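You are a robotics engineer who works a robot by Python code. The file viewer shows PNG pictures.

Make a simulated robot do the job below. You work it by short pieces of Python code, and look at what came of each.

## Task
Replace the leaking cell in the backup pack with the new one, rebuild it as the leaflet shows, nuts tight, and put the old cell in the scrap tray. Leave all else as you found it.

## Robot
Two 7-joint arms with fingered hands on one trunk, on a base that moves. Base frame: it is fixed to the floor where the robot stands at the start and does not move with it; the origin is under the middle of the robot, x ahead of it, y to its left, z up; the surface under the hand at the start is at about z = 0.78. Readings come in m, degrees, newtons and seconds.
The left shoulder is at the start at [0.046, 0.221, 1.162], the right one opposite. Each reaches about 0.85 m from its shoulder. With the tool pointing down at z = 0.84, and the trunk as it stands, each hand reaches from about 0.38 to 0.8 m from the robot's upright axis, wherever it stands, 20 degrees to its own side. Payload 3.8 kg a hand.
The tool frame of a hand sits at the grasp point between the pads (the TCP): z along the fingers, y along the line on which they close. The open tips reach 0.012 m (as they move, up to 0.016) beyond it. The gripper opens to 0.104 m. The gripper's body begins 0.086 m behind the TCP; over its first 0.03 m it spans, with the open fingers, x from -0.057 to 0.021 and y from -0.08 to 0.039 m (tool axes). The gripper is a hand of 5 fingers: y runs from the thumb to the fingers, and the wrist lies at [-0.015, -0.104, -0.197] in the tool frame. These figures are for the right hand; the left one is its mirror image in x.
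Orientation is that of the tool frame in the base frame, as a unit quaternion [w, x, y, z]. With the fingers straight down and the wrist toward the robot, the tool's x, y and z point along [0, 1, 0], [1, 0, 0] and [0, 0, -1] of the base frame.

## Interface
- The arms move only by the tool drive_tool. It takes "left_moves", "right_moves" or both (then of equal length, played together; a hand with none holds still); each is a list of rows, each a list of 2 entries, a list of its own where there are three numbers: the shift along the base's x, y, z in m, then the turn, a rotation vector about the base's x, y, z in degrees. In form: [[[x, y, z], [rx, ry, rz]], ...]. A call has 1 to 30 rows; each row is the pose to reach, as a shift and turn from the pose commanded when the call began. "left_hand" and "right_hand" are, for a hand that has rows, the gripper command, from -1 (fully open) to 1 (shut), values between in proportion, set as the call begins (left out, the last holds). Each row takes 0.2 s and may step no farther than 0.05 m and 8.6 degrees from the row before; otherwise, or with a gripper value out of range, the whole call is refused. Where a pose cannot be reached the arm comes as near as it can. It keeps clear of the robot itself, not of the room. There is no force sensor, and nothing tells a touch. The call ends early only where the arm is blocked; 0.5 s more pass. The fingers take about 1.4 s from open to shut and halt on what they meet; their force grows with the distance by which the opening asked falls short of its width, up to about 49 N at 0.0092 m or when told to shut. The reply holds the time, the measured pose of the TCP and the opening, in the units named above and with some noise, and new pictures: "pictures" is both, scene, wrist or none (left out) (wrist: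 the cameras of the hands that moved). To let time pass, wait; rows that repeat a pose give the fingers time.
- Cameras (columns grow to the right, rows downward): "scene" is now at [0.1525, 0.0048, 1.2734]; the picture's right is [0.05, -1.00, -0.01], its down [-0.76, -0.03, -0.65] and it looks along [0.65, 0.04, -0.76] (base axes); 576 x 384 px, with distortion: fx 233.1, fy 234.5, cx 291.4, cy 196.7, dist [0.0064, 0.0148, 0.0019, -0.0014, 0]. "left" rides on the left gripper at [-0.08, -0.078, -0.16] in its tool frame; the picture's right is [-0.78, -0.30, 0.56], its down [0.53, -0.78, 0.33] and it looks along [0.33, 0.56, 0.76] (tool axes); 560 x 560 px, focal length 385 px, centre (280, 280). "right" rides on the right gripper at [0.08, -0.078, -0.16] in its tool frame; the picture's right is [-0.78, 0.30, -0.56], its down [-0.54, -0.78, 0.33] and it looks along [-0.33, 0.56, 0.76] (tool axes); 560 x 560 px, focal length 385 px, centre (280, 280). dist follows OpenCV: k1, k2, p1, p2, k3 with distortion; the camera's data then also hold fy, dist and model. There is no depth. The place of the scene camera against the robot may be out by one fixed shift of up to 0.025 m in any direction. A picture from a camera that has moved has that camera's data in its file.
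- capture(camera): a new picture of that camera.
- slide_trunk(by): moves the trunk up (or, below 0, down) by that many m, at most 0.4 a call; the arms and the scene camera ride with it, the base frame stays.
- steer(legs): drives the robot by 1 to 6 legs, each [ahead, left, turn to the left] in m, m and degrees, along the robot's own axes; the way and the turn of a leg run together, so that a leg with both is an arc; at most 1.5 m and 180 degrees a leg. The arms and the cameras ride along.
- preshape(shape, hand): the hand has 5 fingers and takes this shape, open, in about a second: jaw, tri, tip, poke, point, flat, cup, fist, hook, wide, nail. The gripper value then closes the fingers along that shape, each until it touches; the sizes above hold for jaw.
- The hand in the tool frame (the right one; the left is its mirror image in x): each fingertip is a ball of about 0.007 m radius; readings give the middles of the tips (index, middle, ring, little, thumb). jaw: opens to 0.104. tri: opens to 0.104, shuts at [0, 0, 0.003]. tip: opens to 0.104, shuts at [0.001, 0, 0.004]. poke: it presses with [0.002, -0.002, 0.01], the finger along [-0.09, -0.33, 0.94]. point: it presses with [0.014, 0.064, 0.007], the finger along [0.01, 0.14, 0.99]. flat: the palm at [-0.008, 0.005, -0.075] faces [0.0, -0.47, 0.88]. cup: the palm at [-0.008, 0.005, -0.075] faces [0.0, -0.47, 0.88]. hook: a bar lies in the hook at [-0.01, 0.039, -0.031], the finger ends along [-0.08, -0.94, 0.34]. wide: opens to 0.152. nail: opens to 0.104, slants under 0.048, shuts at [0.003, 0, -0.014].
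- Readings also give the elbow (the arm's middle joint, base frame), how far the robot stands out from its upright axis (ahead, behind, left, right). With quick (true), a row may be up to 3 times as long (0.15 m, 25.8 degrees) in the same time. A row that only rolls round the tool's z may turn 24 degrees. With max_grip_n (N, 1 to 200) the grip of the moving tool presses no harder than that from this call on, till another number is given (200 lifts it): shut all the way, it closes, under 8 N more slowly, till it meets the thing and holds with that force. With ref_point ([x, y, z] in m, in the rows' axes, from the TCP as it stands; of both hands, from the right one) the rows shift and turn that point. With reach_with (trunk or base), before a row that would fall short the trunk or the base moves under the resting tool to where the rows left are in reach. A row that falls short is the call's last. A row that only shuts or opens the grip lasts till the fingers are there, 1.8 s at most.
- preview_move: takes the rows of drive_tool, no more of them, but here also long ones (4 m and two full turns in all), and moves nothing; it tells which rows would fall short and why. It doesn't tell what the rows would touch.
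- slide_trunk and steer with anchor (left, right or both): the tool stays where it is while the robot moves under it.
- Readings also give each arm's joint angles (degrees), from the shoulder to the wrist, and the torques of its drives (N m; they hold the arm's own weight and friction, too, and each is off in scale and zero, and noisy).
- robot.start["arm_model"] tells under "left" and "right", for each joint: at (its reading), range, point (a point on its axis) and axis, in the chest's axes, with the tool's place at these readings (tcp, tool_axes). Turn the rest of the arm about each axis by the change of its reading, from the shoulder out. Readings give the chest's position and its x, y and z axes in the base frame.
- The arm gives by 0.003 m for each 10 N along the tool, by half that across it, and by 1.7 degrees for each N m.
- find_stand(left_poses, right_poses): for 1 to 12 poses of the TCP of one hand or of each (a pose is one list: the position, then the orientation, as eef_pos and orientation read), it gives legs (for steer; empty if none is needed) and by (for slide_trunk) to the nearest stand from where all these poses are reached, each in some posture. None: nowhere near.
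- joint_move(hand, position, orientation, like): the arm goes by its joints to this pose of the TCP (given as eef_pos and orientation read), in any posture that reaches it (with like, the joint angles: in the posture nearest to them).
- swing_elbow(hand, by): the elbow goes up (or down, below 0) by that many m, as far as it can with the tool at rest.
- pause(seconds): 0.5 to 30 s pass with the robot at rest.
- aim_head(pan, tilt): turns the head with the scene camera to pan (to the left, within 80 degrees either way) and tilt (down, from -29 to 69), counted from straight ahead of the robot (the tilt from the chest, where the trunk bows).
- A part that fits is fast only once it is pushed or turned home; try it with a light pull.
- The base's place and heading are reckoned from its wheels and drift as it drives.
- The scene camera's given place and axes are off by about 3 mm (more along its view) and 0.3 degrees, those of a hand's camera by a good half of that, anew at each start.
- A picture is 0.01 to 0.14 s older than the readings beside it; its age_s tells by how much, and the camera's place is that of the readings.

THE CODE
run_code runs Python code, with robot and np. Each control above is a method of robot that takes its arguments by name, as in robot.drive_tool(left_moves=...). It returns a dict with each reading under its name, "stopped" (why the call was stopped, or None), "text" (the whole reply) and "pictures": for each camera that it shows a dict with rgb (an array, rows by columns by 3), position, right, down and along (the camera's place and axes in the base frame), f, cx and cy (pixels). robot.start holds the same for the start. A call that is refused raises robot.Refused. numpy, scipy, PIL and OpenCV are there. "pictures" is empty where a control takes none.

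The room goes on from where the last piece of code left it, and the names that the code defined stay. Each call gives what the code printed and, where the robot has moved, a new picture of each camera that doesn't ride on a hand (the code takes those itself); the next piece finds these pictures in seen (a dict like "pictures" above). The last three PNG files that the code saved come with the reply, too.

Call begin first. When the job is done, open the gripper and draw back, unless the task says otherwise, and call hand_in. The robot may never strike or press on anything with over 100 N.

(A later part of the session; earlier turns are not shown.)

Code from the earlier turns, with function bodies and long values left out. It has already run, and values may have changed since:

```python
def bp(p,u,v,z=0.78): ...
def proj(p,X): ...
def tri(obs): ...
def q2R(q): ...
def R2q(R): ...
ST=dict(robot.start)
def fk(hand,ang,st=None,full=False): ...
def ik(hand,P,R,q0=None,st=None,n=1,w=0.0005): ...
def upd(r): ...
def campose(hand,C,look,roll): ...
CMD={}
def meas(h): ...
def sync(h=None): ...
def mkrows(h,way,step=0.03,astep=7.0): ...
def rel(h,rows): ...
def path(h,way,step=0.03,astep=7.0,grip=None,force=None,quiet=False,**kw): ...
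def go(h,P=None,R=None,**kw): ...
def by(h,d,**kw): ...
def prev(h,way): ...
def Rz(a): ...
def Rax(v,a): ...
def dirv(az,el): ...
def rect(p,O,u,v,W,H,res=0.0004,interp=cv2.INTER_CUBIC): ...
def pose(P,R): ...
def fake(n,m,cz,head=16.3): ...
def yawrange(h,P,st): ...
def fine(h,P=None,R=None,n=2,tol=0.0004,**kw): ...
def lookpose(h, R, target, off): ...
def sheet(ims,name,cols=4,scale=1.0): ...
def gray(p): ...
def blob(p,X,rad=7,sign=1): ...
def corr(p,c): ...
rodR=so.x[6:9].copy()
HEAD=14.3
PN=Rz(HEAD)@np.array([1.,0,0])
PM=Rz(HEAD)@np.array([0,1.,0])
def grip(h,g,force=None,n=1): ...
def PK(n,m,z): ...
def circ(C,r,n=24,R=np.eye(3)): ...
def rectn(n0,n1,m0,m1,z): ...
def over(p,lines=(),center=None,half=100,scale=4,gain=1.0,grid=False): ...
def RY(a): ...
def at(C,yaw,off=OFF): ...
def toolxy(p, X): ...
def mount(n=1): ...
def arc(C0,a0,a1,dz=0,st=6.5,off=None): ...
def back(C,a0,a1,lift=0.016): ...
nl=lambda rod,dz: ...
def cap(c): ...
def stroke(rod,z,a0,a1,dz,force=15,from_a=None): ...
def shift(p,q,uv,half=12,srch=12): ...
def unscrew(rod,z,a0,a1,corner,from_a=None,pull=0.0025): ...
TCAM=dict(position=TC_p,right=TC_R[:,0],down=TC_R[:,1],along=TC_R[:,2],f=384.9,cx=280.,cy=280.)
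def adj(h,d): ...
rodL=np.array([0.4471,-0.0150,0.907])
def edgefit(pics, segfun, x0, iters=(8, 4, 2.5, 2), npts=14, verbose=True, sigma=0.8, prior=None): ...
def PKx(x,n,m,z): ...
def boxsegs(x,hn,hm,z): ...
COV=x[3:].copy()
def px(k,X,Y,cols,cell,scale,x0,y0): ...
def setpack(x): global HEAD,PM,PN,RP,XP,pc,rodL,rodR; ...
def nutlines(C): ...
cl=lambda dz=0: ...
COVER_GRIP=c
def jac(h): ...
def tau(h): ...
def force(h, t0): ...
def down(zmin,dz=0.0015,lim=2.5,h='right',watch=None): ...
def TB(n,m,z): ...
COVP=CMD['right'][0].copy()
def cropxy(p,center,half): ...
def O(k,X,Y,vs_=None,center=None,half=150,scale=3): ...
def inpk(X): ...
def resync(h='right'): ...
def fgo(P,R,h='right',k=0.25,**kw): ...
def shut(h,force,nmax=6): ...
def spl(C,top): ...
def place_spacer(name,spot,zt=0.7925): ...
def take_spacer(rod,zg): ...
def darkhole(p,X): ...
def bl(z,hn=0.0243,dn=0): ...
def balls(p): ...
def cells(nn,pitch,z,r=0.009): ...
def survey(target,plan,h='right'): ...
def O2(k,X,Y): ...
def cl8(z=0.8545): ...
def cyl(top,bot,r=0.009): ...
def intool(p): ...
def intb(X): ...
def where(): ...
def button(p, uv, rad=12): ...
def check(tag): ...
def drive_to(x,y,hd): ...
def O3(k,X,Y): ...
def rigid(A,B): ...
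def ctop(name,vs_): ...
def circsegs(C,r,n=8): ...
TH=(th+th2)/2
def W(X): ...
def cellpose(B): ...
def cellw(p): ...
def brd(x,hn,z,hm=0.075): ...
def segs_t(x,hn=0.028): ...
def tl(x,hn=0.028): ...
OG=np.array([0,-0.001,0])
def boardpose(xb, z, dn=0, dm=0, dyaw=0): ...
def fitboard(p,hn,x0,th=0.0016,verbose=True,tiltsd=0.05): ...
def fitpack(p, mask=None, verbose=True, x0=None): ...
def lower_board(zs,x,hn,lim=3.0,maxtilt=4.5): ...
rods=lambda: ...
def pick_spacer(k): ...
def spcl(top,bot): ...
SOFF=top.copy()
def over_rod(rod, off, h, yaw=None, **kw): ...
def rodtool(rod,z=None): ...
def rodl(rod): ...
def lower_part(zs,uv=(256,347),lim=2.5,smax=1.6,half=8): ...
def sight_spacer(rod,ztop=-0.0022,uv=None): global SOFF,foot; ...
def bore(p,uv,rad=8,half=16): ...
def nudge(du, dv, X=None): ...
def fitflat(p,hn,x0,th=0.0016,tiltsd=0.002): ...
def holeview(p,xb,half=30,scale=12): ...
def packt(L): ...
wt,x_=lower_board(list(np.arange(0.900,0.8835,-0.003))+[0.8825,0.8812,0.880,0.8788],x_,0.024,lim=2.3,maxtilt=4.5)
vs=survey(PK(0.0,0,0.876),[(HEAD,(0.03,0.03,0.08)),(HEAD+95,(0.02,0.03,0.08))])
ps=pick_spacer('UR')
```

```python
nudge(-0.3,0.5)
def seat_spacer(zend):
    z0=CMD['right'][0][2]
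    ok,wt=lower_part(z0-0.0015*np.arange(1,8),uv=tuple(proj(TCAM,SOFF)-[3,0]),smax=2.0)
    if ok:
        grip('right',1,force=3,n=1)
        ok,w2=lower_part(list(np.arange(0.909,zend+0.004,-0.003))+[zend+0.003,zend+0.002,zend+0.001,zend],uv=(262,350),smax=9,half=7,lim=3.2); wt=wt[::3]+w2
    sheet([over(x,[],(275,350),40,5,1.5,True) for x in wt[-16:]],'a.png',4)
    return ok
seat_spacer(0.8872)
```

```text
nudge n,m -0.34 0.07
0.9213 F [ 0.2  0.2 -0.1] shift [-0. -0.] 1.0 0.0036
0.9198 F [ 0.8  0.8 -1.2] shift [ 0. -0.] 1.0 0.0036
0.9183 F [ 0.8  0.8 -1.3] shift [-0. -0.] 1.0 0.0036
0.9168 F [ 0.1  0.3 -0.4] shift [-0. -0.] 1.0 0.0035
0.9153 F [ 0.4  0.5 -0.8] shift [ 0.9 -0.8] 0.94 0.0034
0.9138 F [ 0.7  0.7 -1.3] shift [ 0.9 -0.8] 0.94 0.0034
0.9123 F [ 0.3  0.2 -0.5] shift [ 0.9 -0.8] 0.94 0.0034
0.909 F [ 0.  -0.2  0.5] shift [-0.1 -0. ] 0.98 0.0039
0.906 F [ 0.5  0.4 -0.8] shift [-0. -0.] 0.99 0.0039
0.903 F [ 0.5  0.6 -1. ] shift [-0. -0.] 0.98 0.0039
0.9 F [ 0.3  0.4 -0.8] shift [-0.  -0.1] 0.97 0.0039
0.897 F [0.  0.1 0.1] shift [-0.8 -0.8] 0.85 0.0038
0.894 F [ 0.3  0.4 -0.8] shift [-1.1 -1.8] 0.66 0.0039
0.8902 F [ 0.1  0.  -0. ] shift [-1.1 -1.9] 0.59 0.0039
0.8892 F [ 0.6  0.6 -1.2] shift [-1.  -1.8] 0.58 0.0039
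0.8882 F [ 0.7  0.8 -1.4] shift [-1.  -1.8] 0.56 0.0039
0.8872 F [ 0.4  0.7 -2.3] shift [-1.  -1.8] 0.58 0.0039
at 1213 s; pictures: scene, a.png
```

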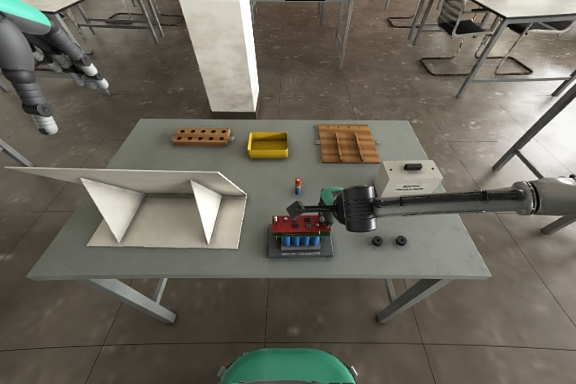

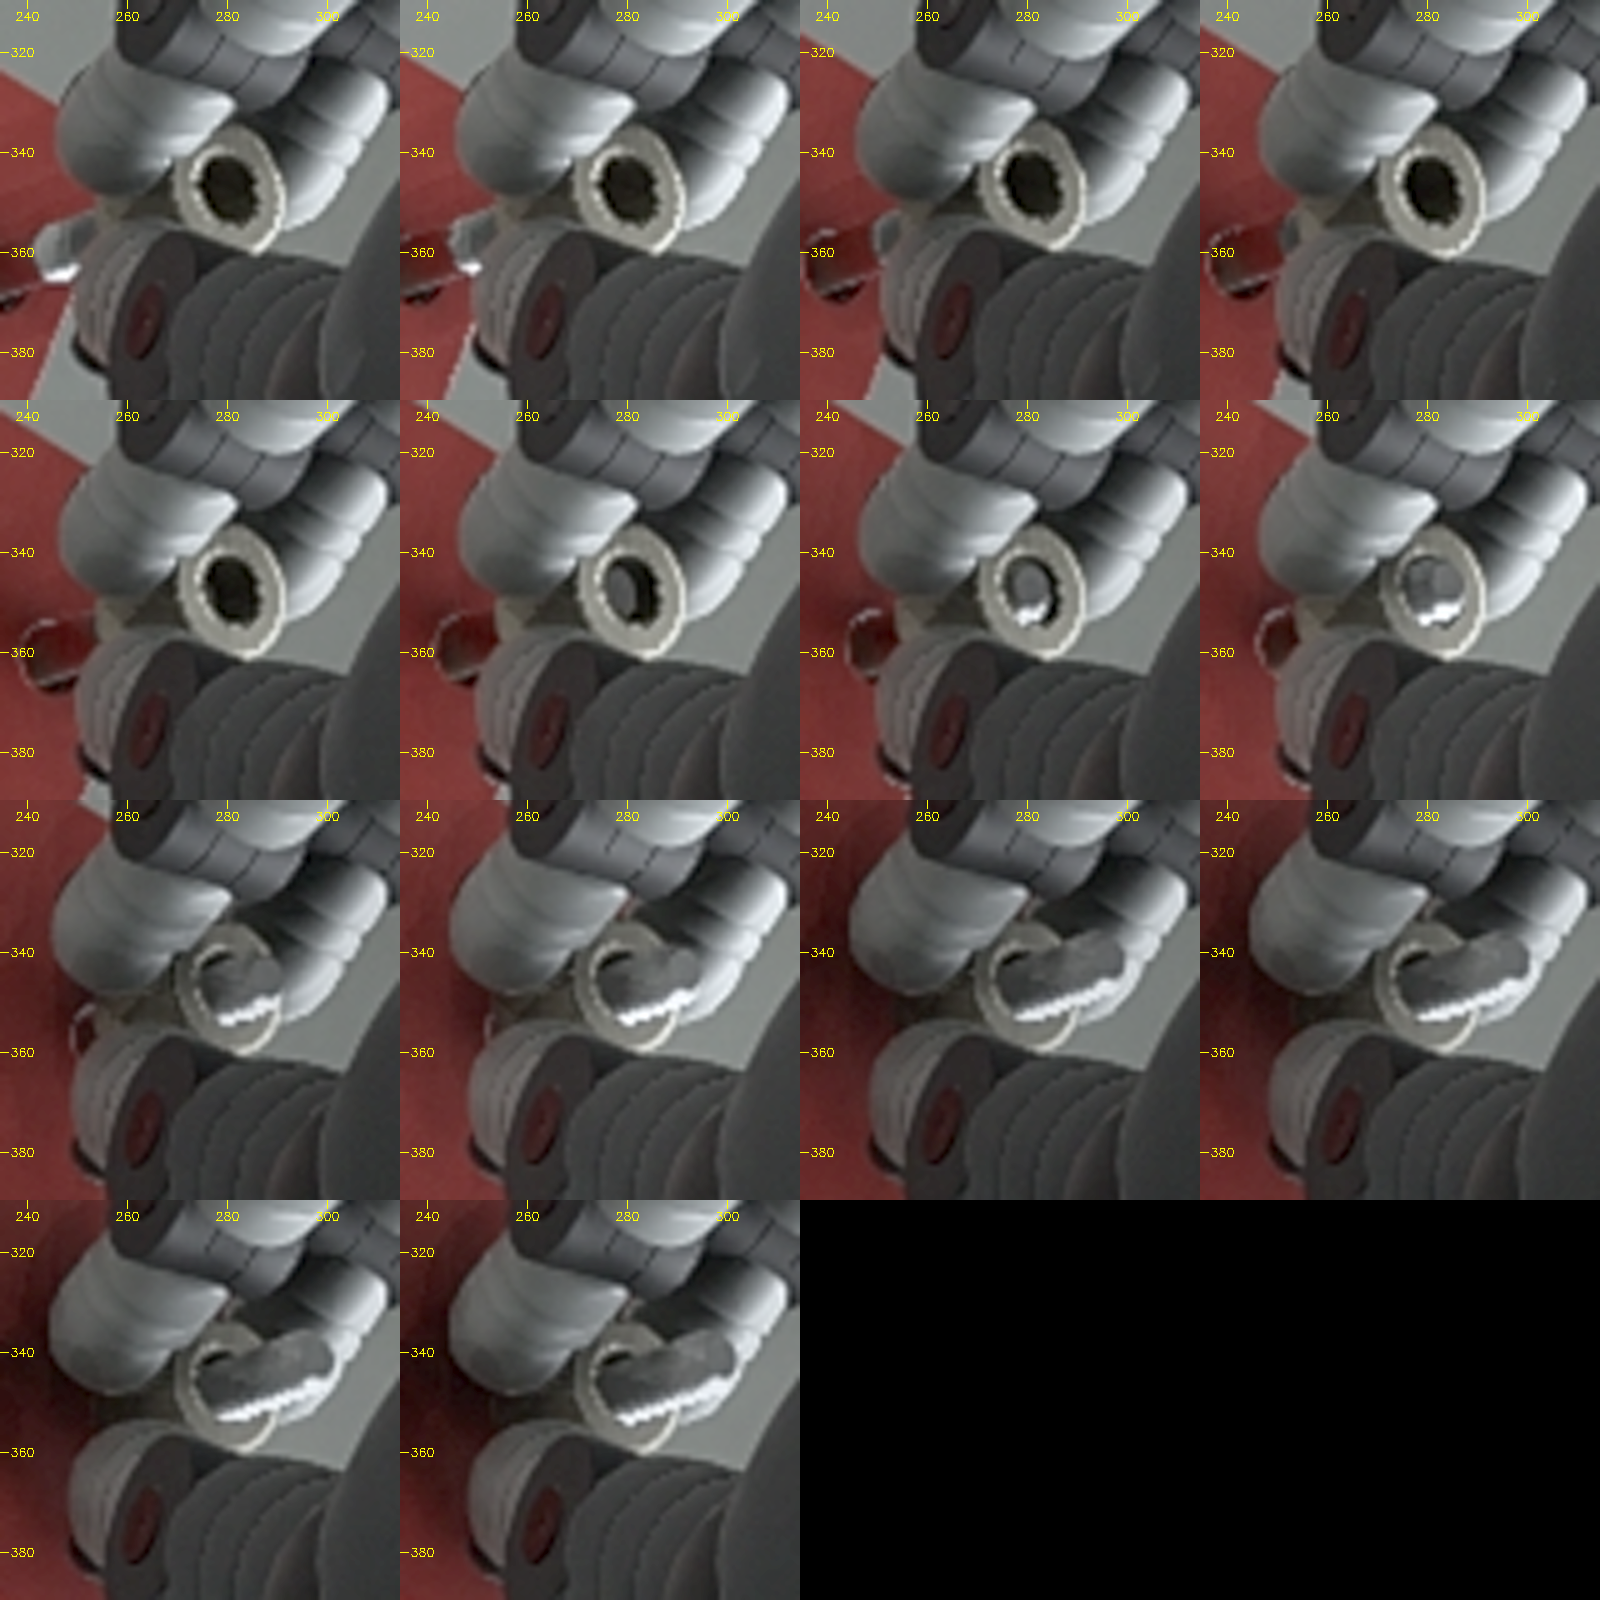

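```python
by('right',[0,0,0.0007],quiet=True); grip('right',0.42,n=3); a0=cap('right')
by('right',[0,0,0.04],step=0.008,quiet=True); a1=cap('right')
fgo(CMD['right'][0]*[1,1,0]+[0,0,0.955],RY(HEAD),quiet=True)
ps=pick_spacer('UL')
sheet([over(x,[],(262,350),60,5,1.3,True) for x in (a0,a1)]+[over(x,[],(272,348),30,10,1.6,True) for x in ps],'b.png',3)
sight_spacer(rodL)
```

```text
right at [ 0.6171 -0.2202  0.7924] err [-0.2071  0.1959 -0.4   ] aerr [ 0.   0.3 -0.1] w 0.0291 q [70.6, 49.5, -112.1, 85.7, 27.4, -32.2, 80.1]
shut 1 0.0054 [[0.0089, 0.0101, 0.004], [-0.0099, 0.0087, 0.0035], [-0.0258, -0.0051, -0.0653], [-0.0376, -0.0057, -0.0699], [0.0003, -0.0084, 0.0027]]
[[0.0089, 0.0101, 0.004], [-0.0099, 0.0087, 0.0035], [-0.0249, -0.004, -0.066], [-0.0366, -0.0059, -0.0707], [0.0003, -0.0084, 0.0027]]
[array([273.4371, 350.1911]), array([277.4519, 346.3451]), array([277.5095, 346.3519])]
[277.7568 346.1537] [278.1403 346.6892]
right at [0.4532 0.0273 0.9248] err [-1.7044  0.8398  1.8   ] aerr [ 0.2  0.  -0.2] w 0.0058 q [81.9, 20.7, -108.2, 106.1, 35.9, -74.5, 99.4]
[-0.0009  0.0037 -0.0022]
at 1234 s; pictures: scene, b.png, a.png
```

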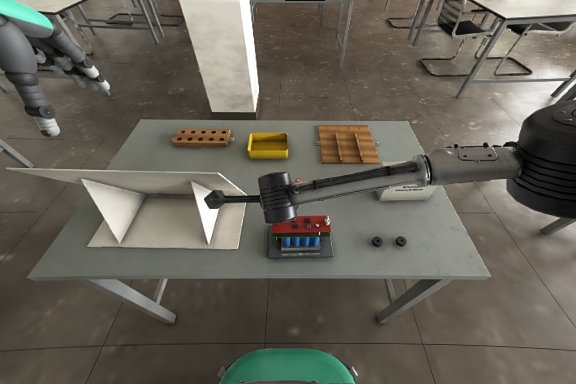

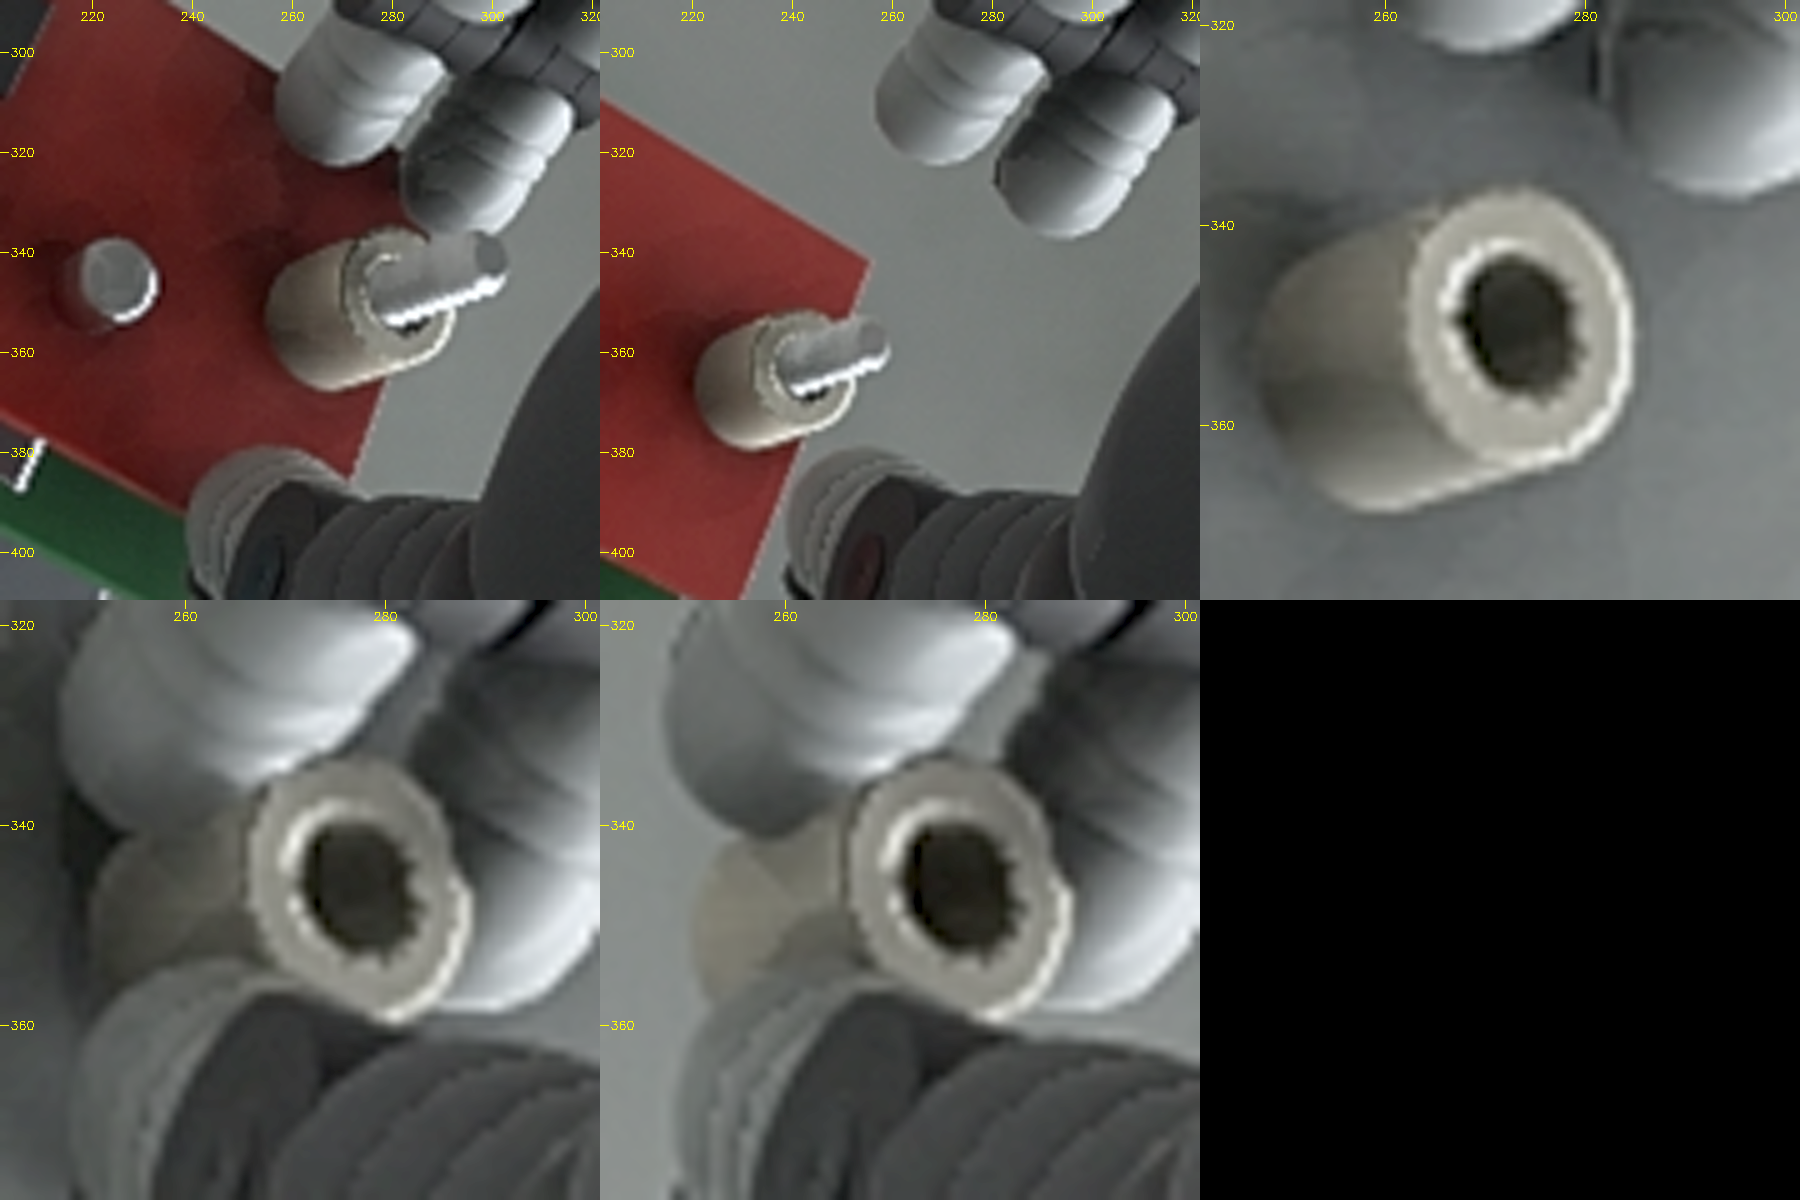

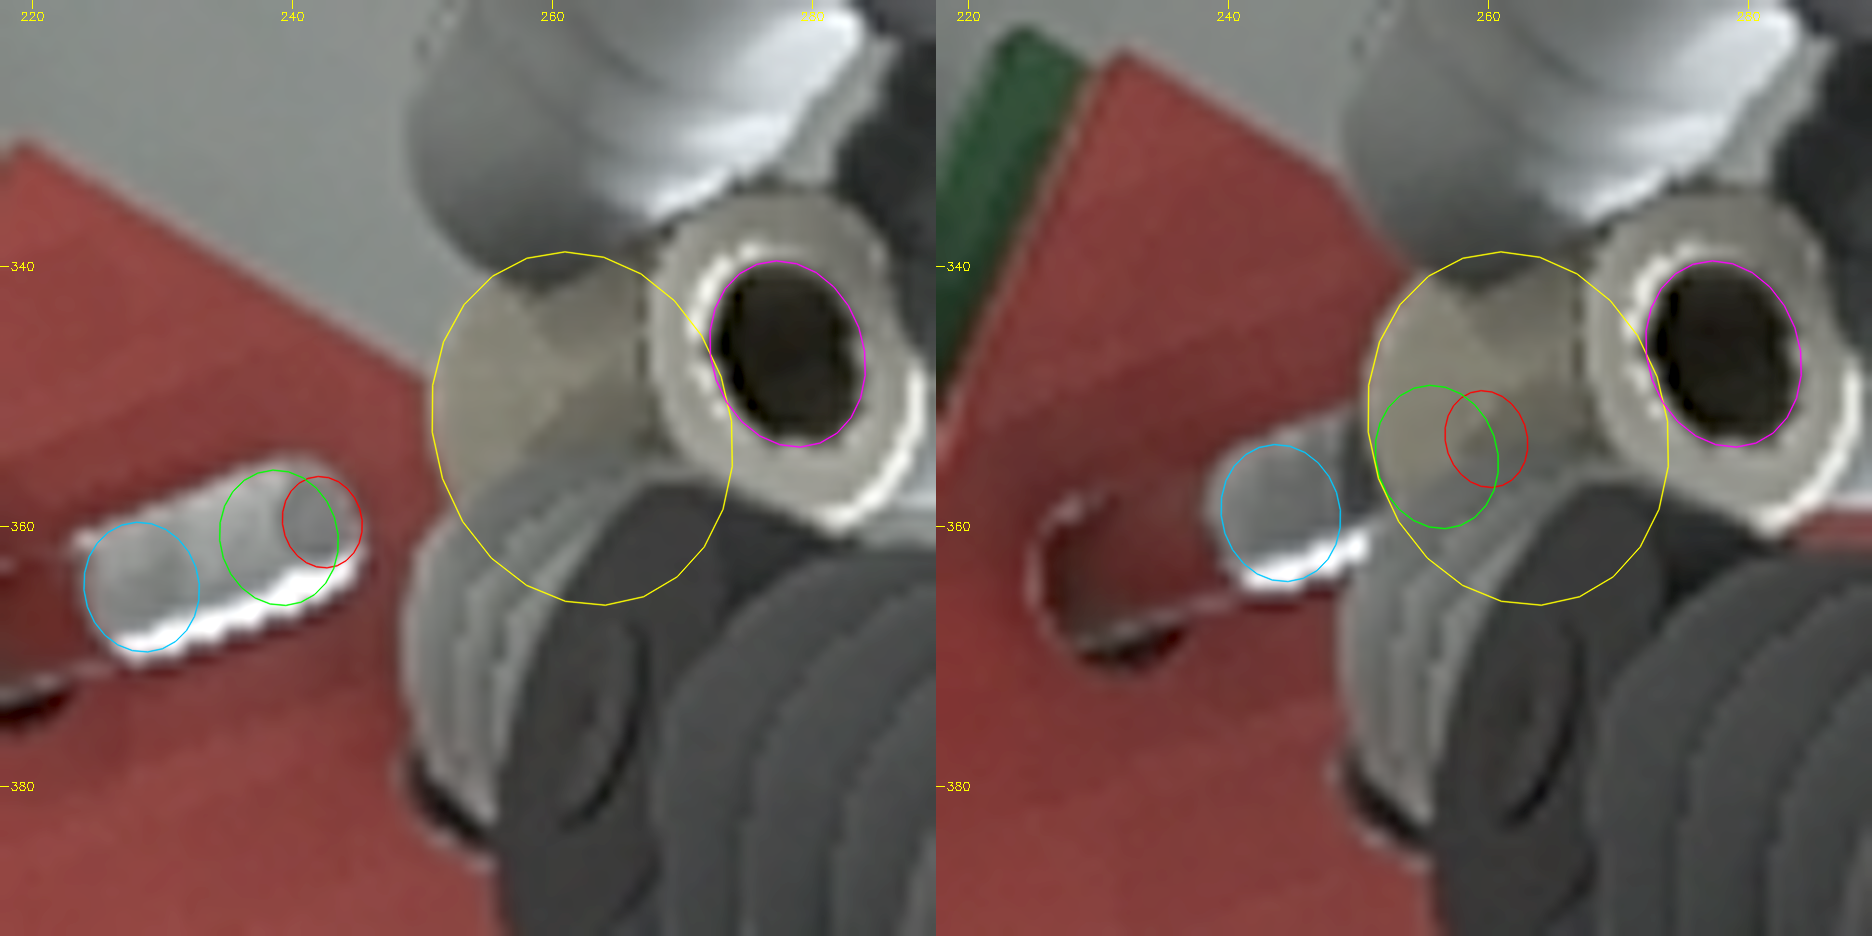

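```python
nudge(-0.3,0.0)
seat_spacer(0.8872)
```

```text
nudge n,m -0.09 0.16
0.922 F [ 0.3  0.4 -0.5] shift [-0.  0.] 1.0 0.0058
0.9204 F [ 0.7  0.9 -1.5] shift [-0.  0.] 1.0 0.0058
0.919 F [ 0.2  0.3 -0.3] shift [-0.  0.] 1.0 0.0058
0.9174 F [ 0.1  0.2 -2.2] shift [0.1 0. ] 0.99 0.006
0.916 F [-0.2  0.8 -0.9] shift [0. 0.] 0.99 0.006
0.9144 F [ 0.2  0.8 -0.9] shift [0. 0.] 0.99 0.006
0.913 F [ 0.4  0.6 -1.1] shift [ 0.1 -0. ] 0.99 0.006
0.909 F [ 0.3  0.4 -0.6] shift [-0.1  0.5] 0.95 0.0048
0.906 F [ 0.3  0.3 -0.1] shift [-0.1  0.5] 0.94 0.0048
0.903 F [ 0.1  0.5 -1. ] shift [0.1 0.5] 0.8 0.0055
0.9 F [ 0.6  0.8 -3.7] shift [0.2 0.5] 0.73 0.0056
halt
at 1240 s; pictures: scene, a.png
```

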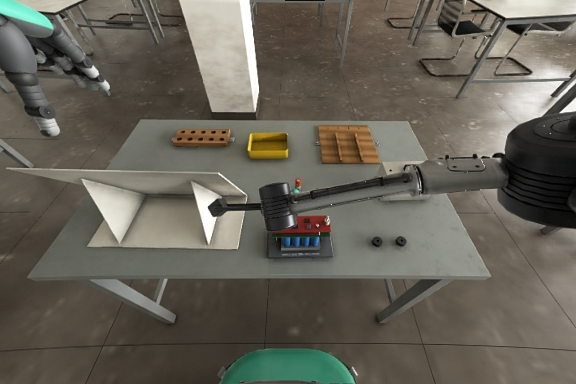

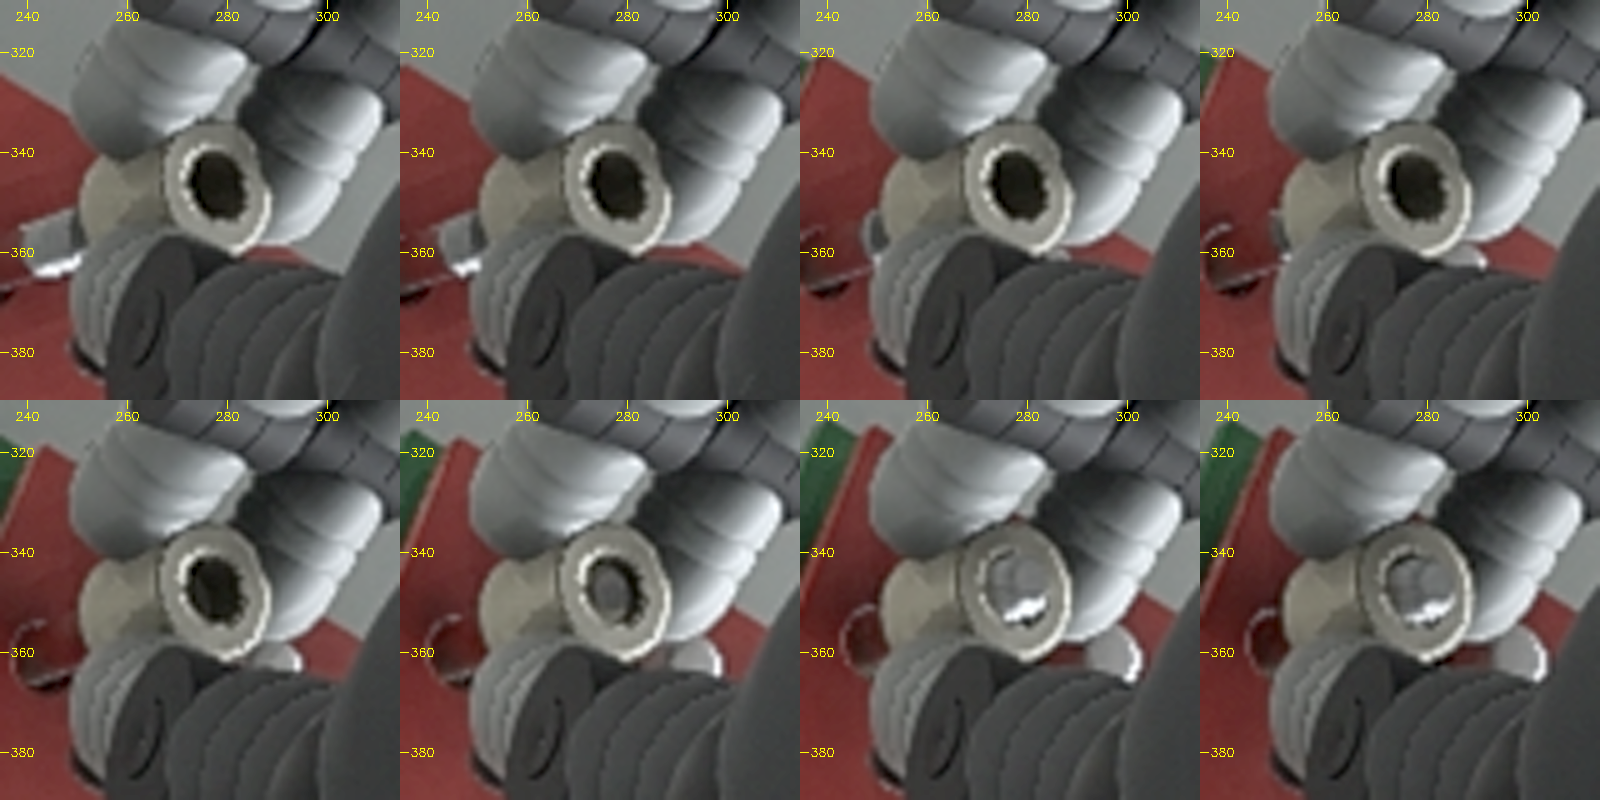

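```python
P0=CMD['right'][0].copy()
by('right',[0,0,0.001],quiet=True); t0=tau('right')
for d in (0.0006*PN,-0.0006*PN,0.0006*PM,-0.0006*PM,0*PN):
    go('right',P0+d,None,quiet=True); print(force('right',t0).round(1),ST['right_eef_pos'])
ok,wt=lower_part([0.8985,0.897,0.894,0.8915,0.890,0.889,0.888,0.8872],uv=(262,350),smax=9,half=7,lim=3.2)
sheet([over(x,[],(275,350),40,5,1.5,True) for x in wt[-16:]],'a.png',4)
```

```text
[ 1.4  1.6 -3.2] [0.4554, 0.0274, 0.9013]
[ 0.2  0.8 -3. ] [0.4551, 0.0273, 0.9013]
[ 0.2  0.8 -3. ] [0.4551, 0.0273, 0.9012]
[ 0.9  1.  -0.6] [0.4558, 0.0265, 0.8993]
[0.5 0.6 0.5] [0.4558, 0.0264, 0.8993]
0.8985 F [ 0.4  0.3 -0.2] shift [-0.   0.1] 0.99 0.0053
0.897 F [-0.  -0.3  0.5] shift [0.  0.1] 0.99 0.0053
0.894 F [ 0.6  0.5 -0.7] shift [0.1 0.1] 0.97 0.0053
0.8915 F [ 0.8  0.6 -0.8] shift [0.1 0.1] 0.95 0.0053
0.89 F [ 0.1  0.5 -1.4] shift [-0.1  0.2] 0.91 0.0053
0.889 F [ 0.2  0.7 -1.1] shift [-0.6 -0.2] 0.8 0.0052
0.888 F [-0.2  0.3 -0.8] shift [-0.8 -0.1] 0.81 0.0052
0.8872 F [-0.7 -0.  -2.9] shift [-0.3 -0.2] 0.72 0.0052
at 1247 s; pictures: scene, a.png
```

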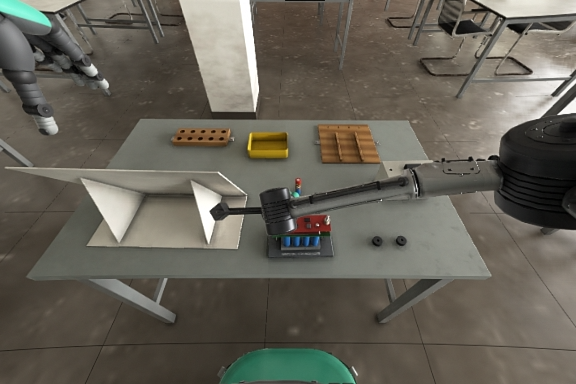

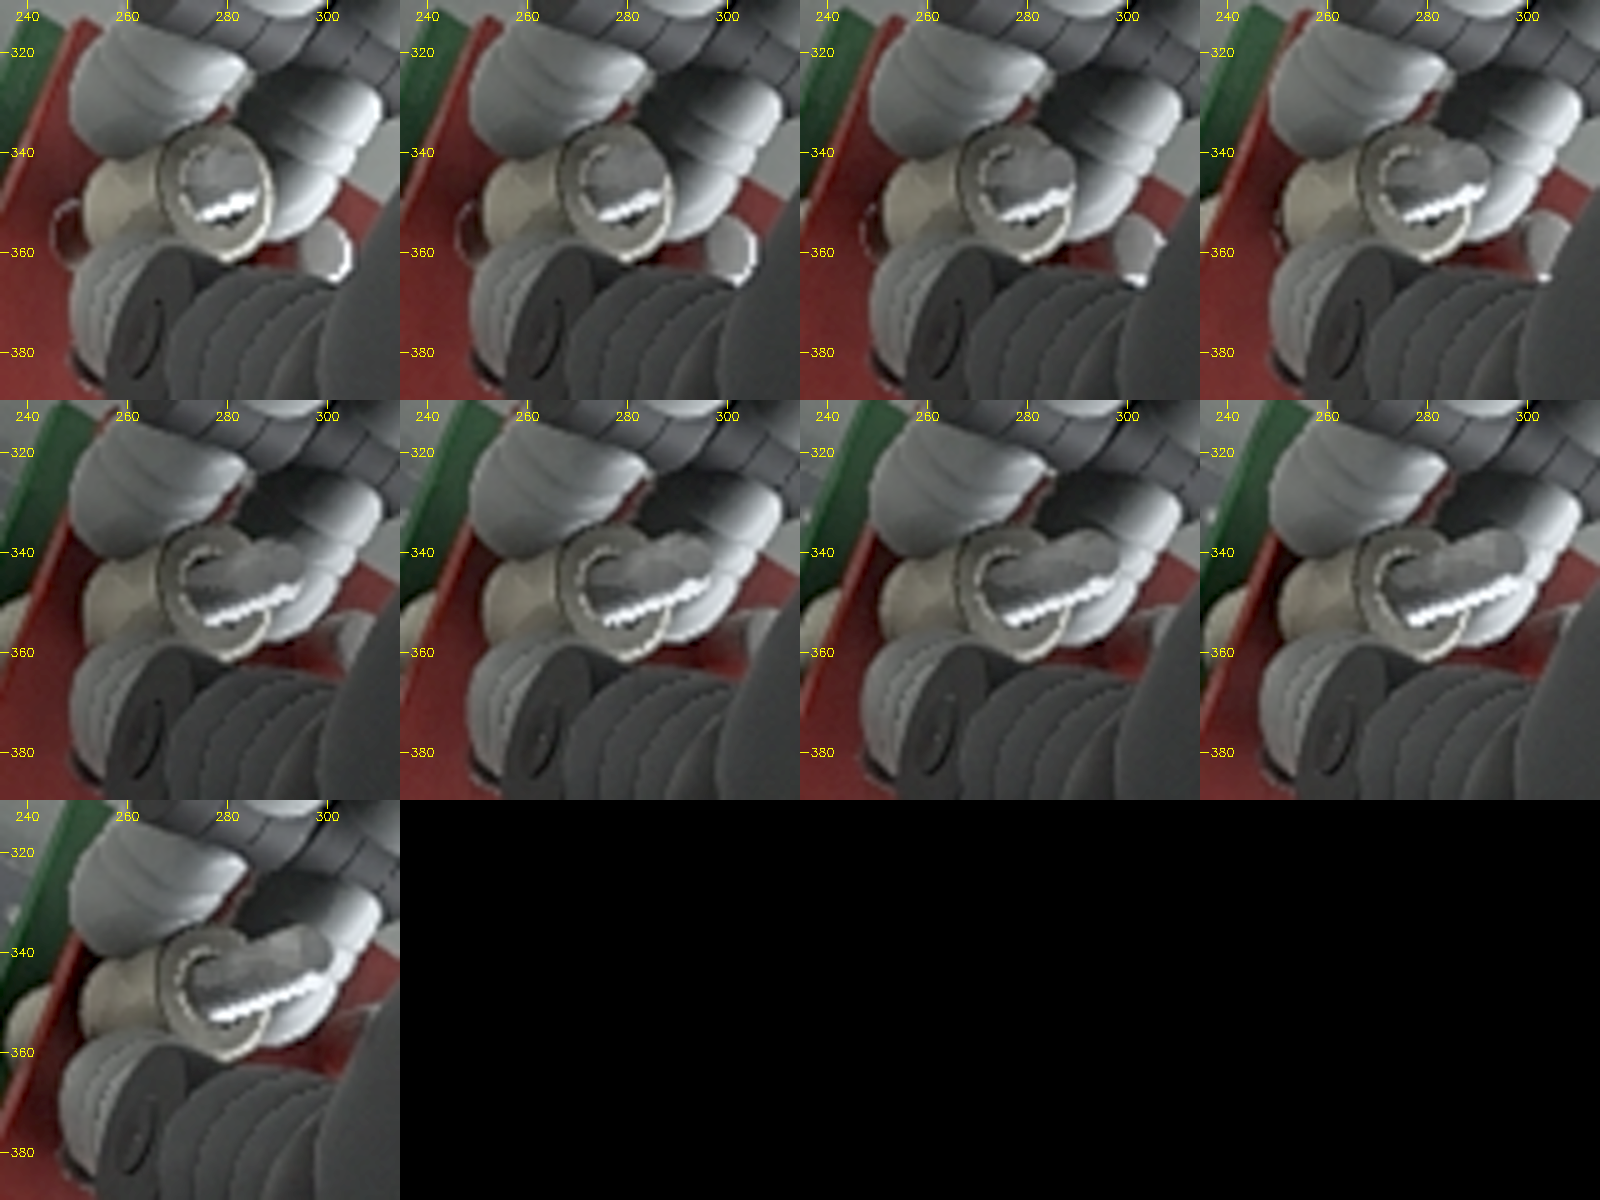

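```python
by('right',[0,0,0.0007],quiet=True); grip('right',0.42,n=3)
by('right',[0,0,0.04],step=0.008,quiet=True)
fgo(CMD['right'][0]*[1,1,0]+[0,0,0.965],RY(HEAD),quiet=True)
v1=survey(PK(0.0,0,0.876),[(HEAD,(0.03,0.03,0.09)),(HEAD,(0.02,0.11,0.07))])
CP=W(COVP); CY=14+TH; print(CP,CY)
grip('right',0.35,n=1)
fgo(CMD['right'][0]*[1,1,0]+[0,0,1.0],RY(HEAD),quiet=True)
fgo([CP[0]-0.02,CP[1],1.0],RY(CY)); s=cap('scene')
vc=survey(CP,[(CY,(0.02,0.02,0.07)),(CY+40,(0.02,0.02,0.07)),(CY+75,(0.02,0.02,0.07))])
def covl(x,z): 
    L=[np.array([PKx(x,-a,-b,zz),PKx(x,a,-b,zz),PKx(x,a,b,zz),PKx(x,-a,b,zz),PKx(x,-a,-b,zz)]) for a,b,zz in ((COV[0],COV[1],z),(0.006,0.025,z+0.0153))]
    return L+[circ(PKx(x,0,s_*0.065,z),0.0045) for s_ in (1,-1)]
xc=np.array([CP[0]-0.002,CP[1],np.radians(CY+3),0.8827])
sheet([over(p,spl(rodL,0.891)[:1]+spl(rodR,0.891)[:1],PK(0,0,0.86),150,3,1.4,True) for p in v1],'b.png',2)
sheet([over(p,covl(xc,xc[3]),CP,150,3,1.2,True) for p in vc]+[over(COVER_GRIP,[],(230,350),150,3,1.2,True)],'a.png',2)
```

```text
[ 0.7618 -0.3095  0.8953] 15.281755023442155
right at [ 0.7409 -0.3106  1.0003] err [-0.8992 -1.1154  0.3   ] aerr [ 0.1 -0.1  0.2] w 0.0334 q [93.8, 58.6, -108.2, 77.0, 77.4, -40.1, 28.8]
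survey off [-0.0131 -0.0068  0.0012] ['right hand out of reach, approached as far as the arm can: row 2 (row 2: the arm is stretched; short by 0.005 m and 7.0 degrees)', "right joints allow a turn about the tool's z of: [0.0, 0.0]"]
resync [-2.48 -0.1  -0.08] [ 0.1335 -0.0333  0.4392]
at 1266 s; pictures: scene, b.png, a.png
```

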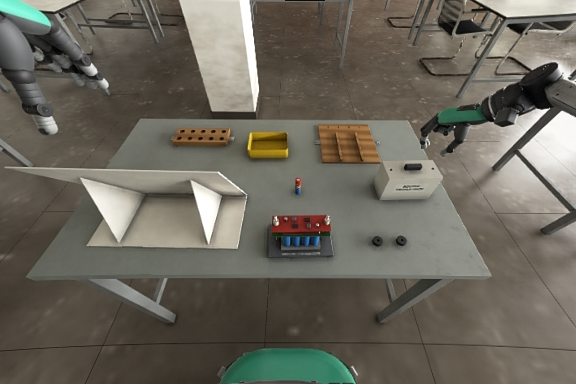

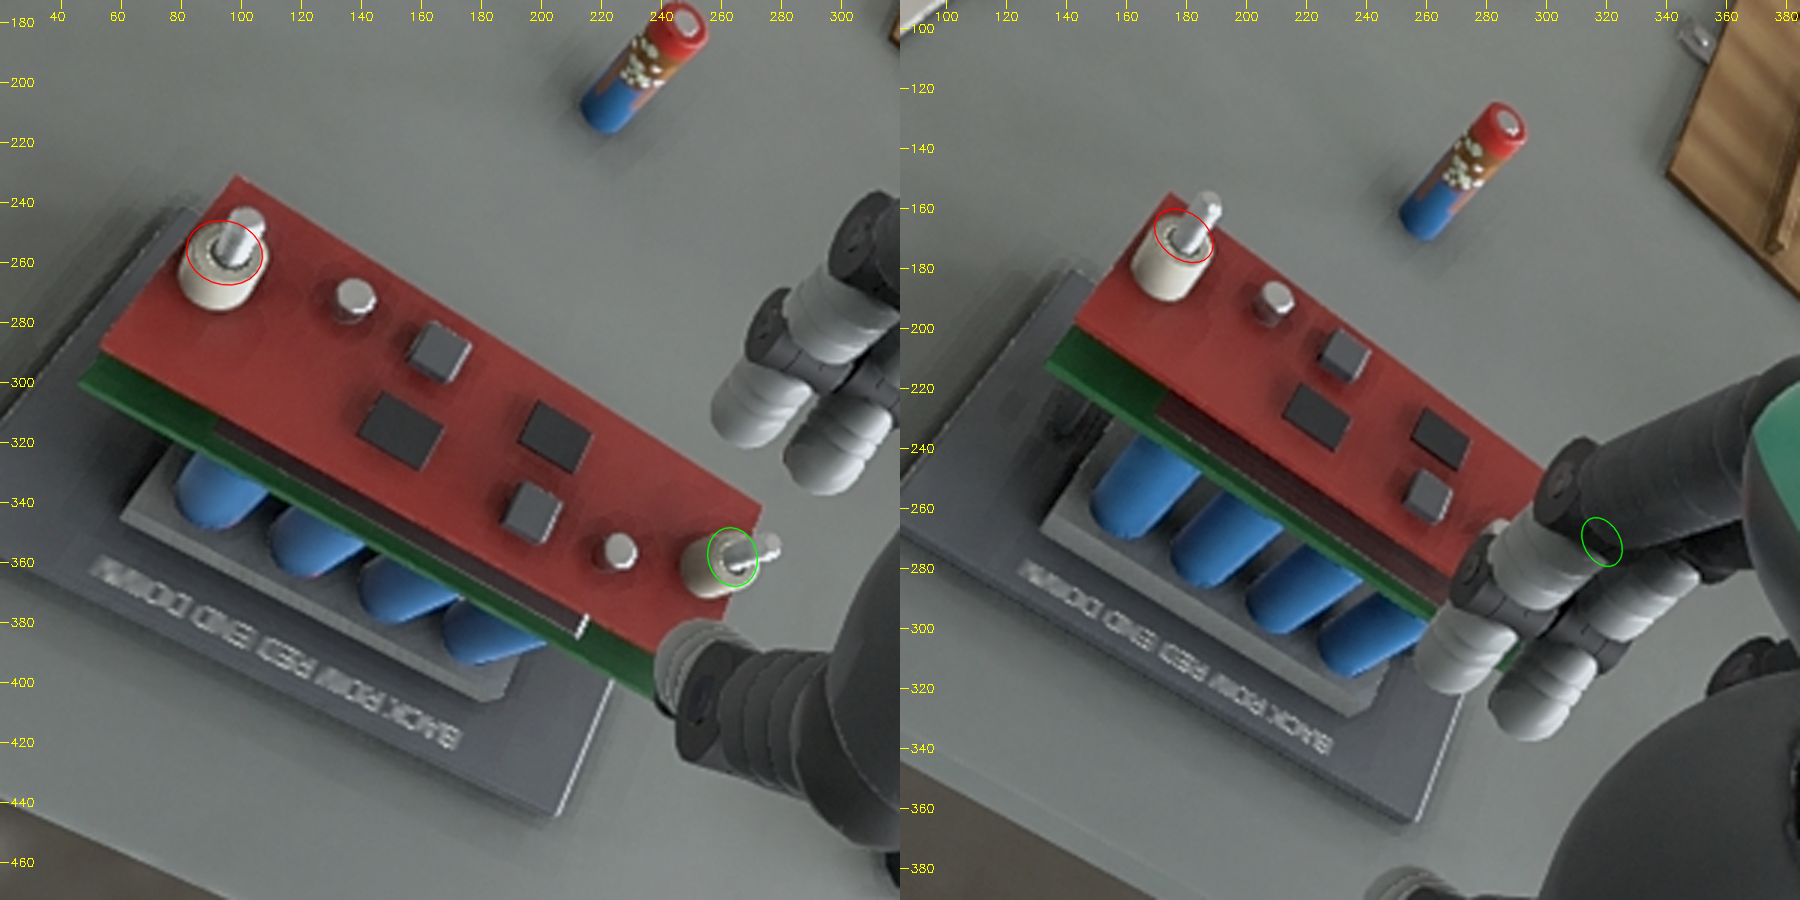

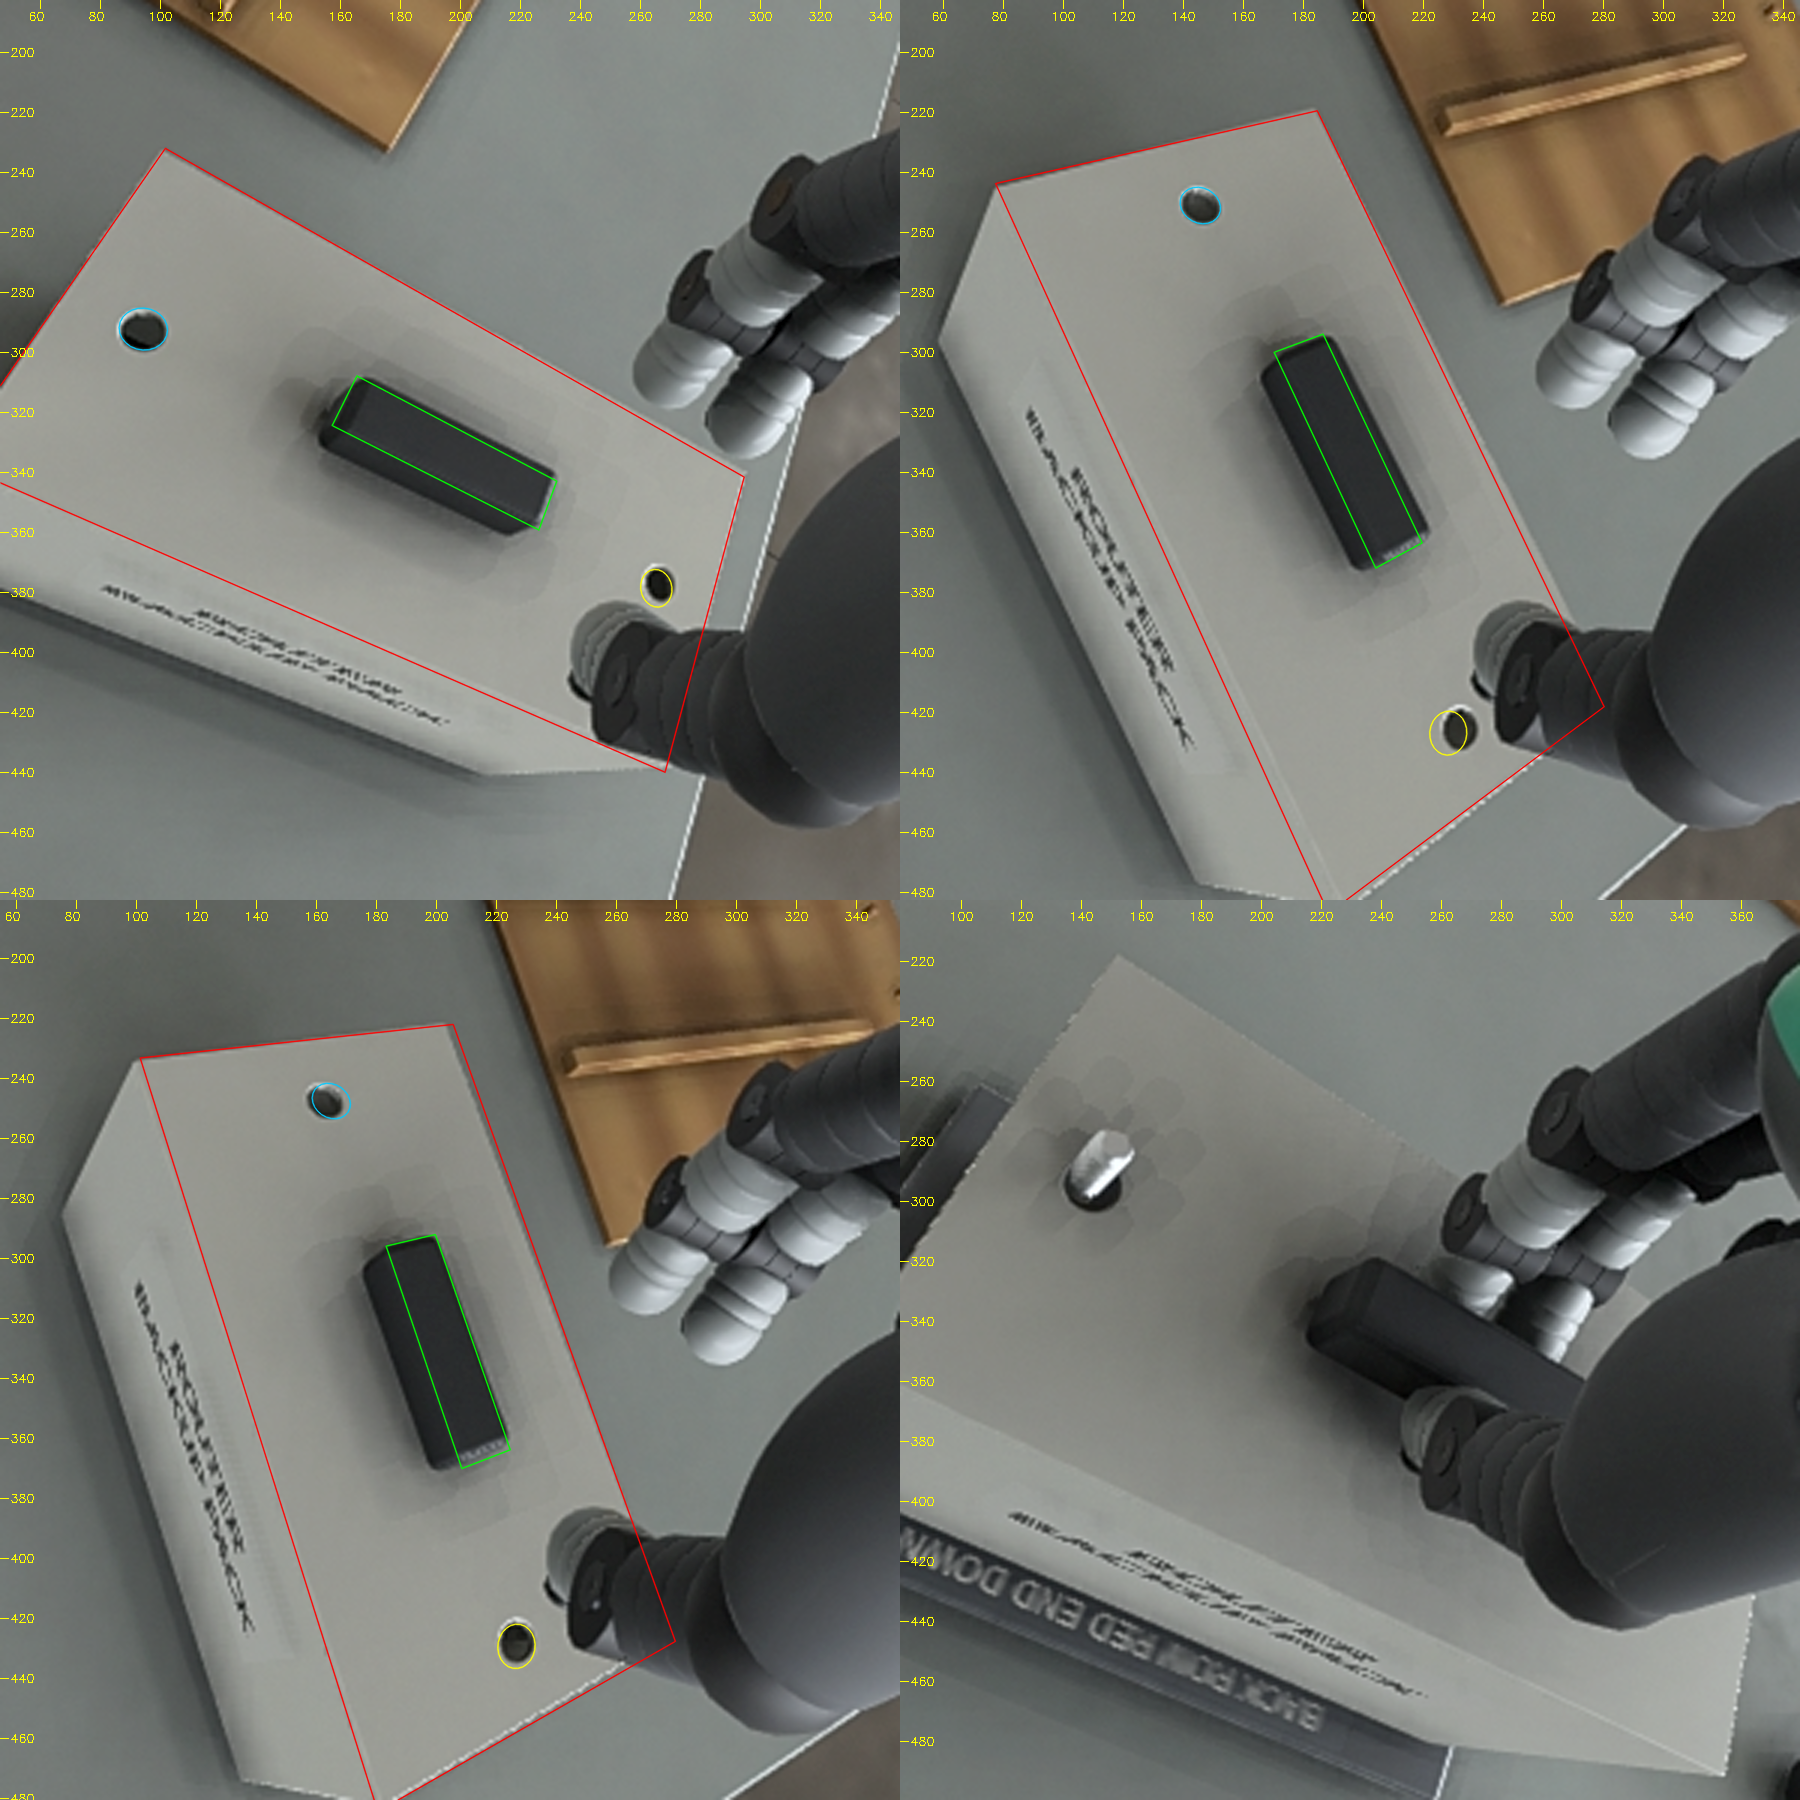

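```python
go('right',[CP[0]-0.04,CP[1]+0.02,0.98],RY(CY+3),quiet=True); resync()
vc.append(survey(CP,[(CY+3,(0.015,0.02,0.05))])[0])
xc=edgefit(vc,lambda x,p:boxsegs(x,COV[0],COV[1],x[3])[1:3]+circsegs(PKx(x,0,0.065,x[3]),0.0045,4)[:0],xc,prior=lambda x:[(x[3]-0.8827)/0.0005]); print(np.degrees(xc[2]))
hs=[]
for s_ in (1,-1):
    X=PKx(xc,0,s_*0.065,0.8827); Z=[]
    for p in vc:
        q=blob(p,X,rad=6,sign=-1); Z.append(bp(p,*q,0.8827))
    print(np.round(Z,4).tolist()); hs.append(np.median(Z,0))
print((hs[0]+hs[1])/2,np.linalg.norm(hs[0]-hs[1]),np.degrees(np.arctan2(*(hs[0]-hs[1])[[1,0]]))-90)
CY=np.degrees(xc[2]); CCn=np.array([xc[0],xc[1],0.8955])
fgo(*at(CCn+[0,0,0.03],CY,OG),quiet=True); fgo(*at(CCn,CY,OG),step=0.01); a=cap('right')
sheet([over(a,covl(xc,xc[3]),(230,350),150,3,1.2,True),over(a,covl(xc,xc[3])+balls(a),(272,350),50,9,1.6,True)],'a.png',2)
```

```text
resync [-0.14  0.88  0.64] [0.0247 0.1516 0.0674]
edgefit [ 0.7603 -0.3096  0.3341  0.8836] n 86 med res 0.45
19.14014188177628
[[0.7374, -0.2481, 0.8827], [0.7405, -0.2487, 0.8827], [0.7385, -0.249, 0.8827], [0.7389, -0.2473, 0.8827]]
[[0.782, -0.3711, 0.8827], [0.7833, -0.37, 0.8827], [0.7801, -0.3696, 0.8827], [0.7833, -0.3712, 0.8827]]
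[ 0.7607 -0.3095  0.8827] 0.1298519075534951 19.775961496891995
right at [ 0.7623 -0.3099  0.8955] err [ 1.0581 -0.5836  0.    ] aerr [-0.3  0.  -0.3] w 0.0334 q [80.3, 48.1, -107.7, 58.3, 87.0, -27.5, 15.4]
at 1274 s; pictures: scene, a.png
```

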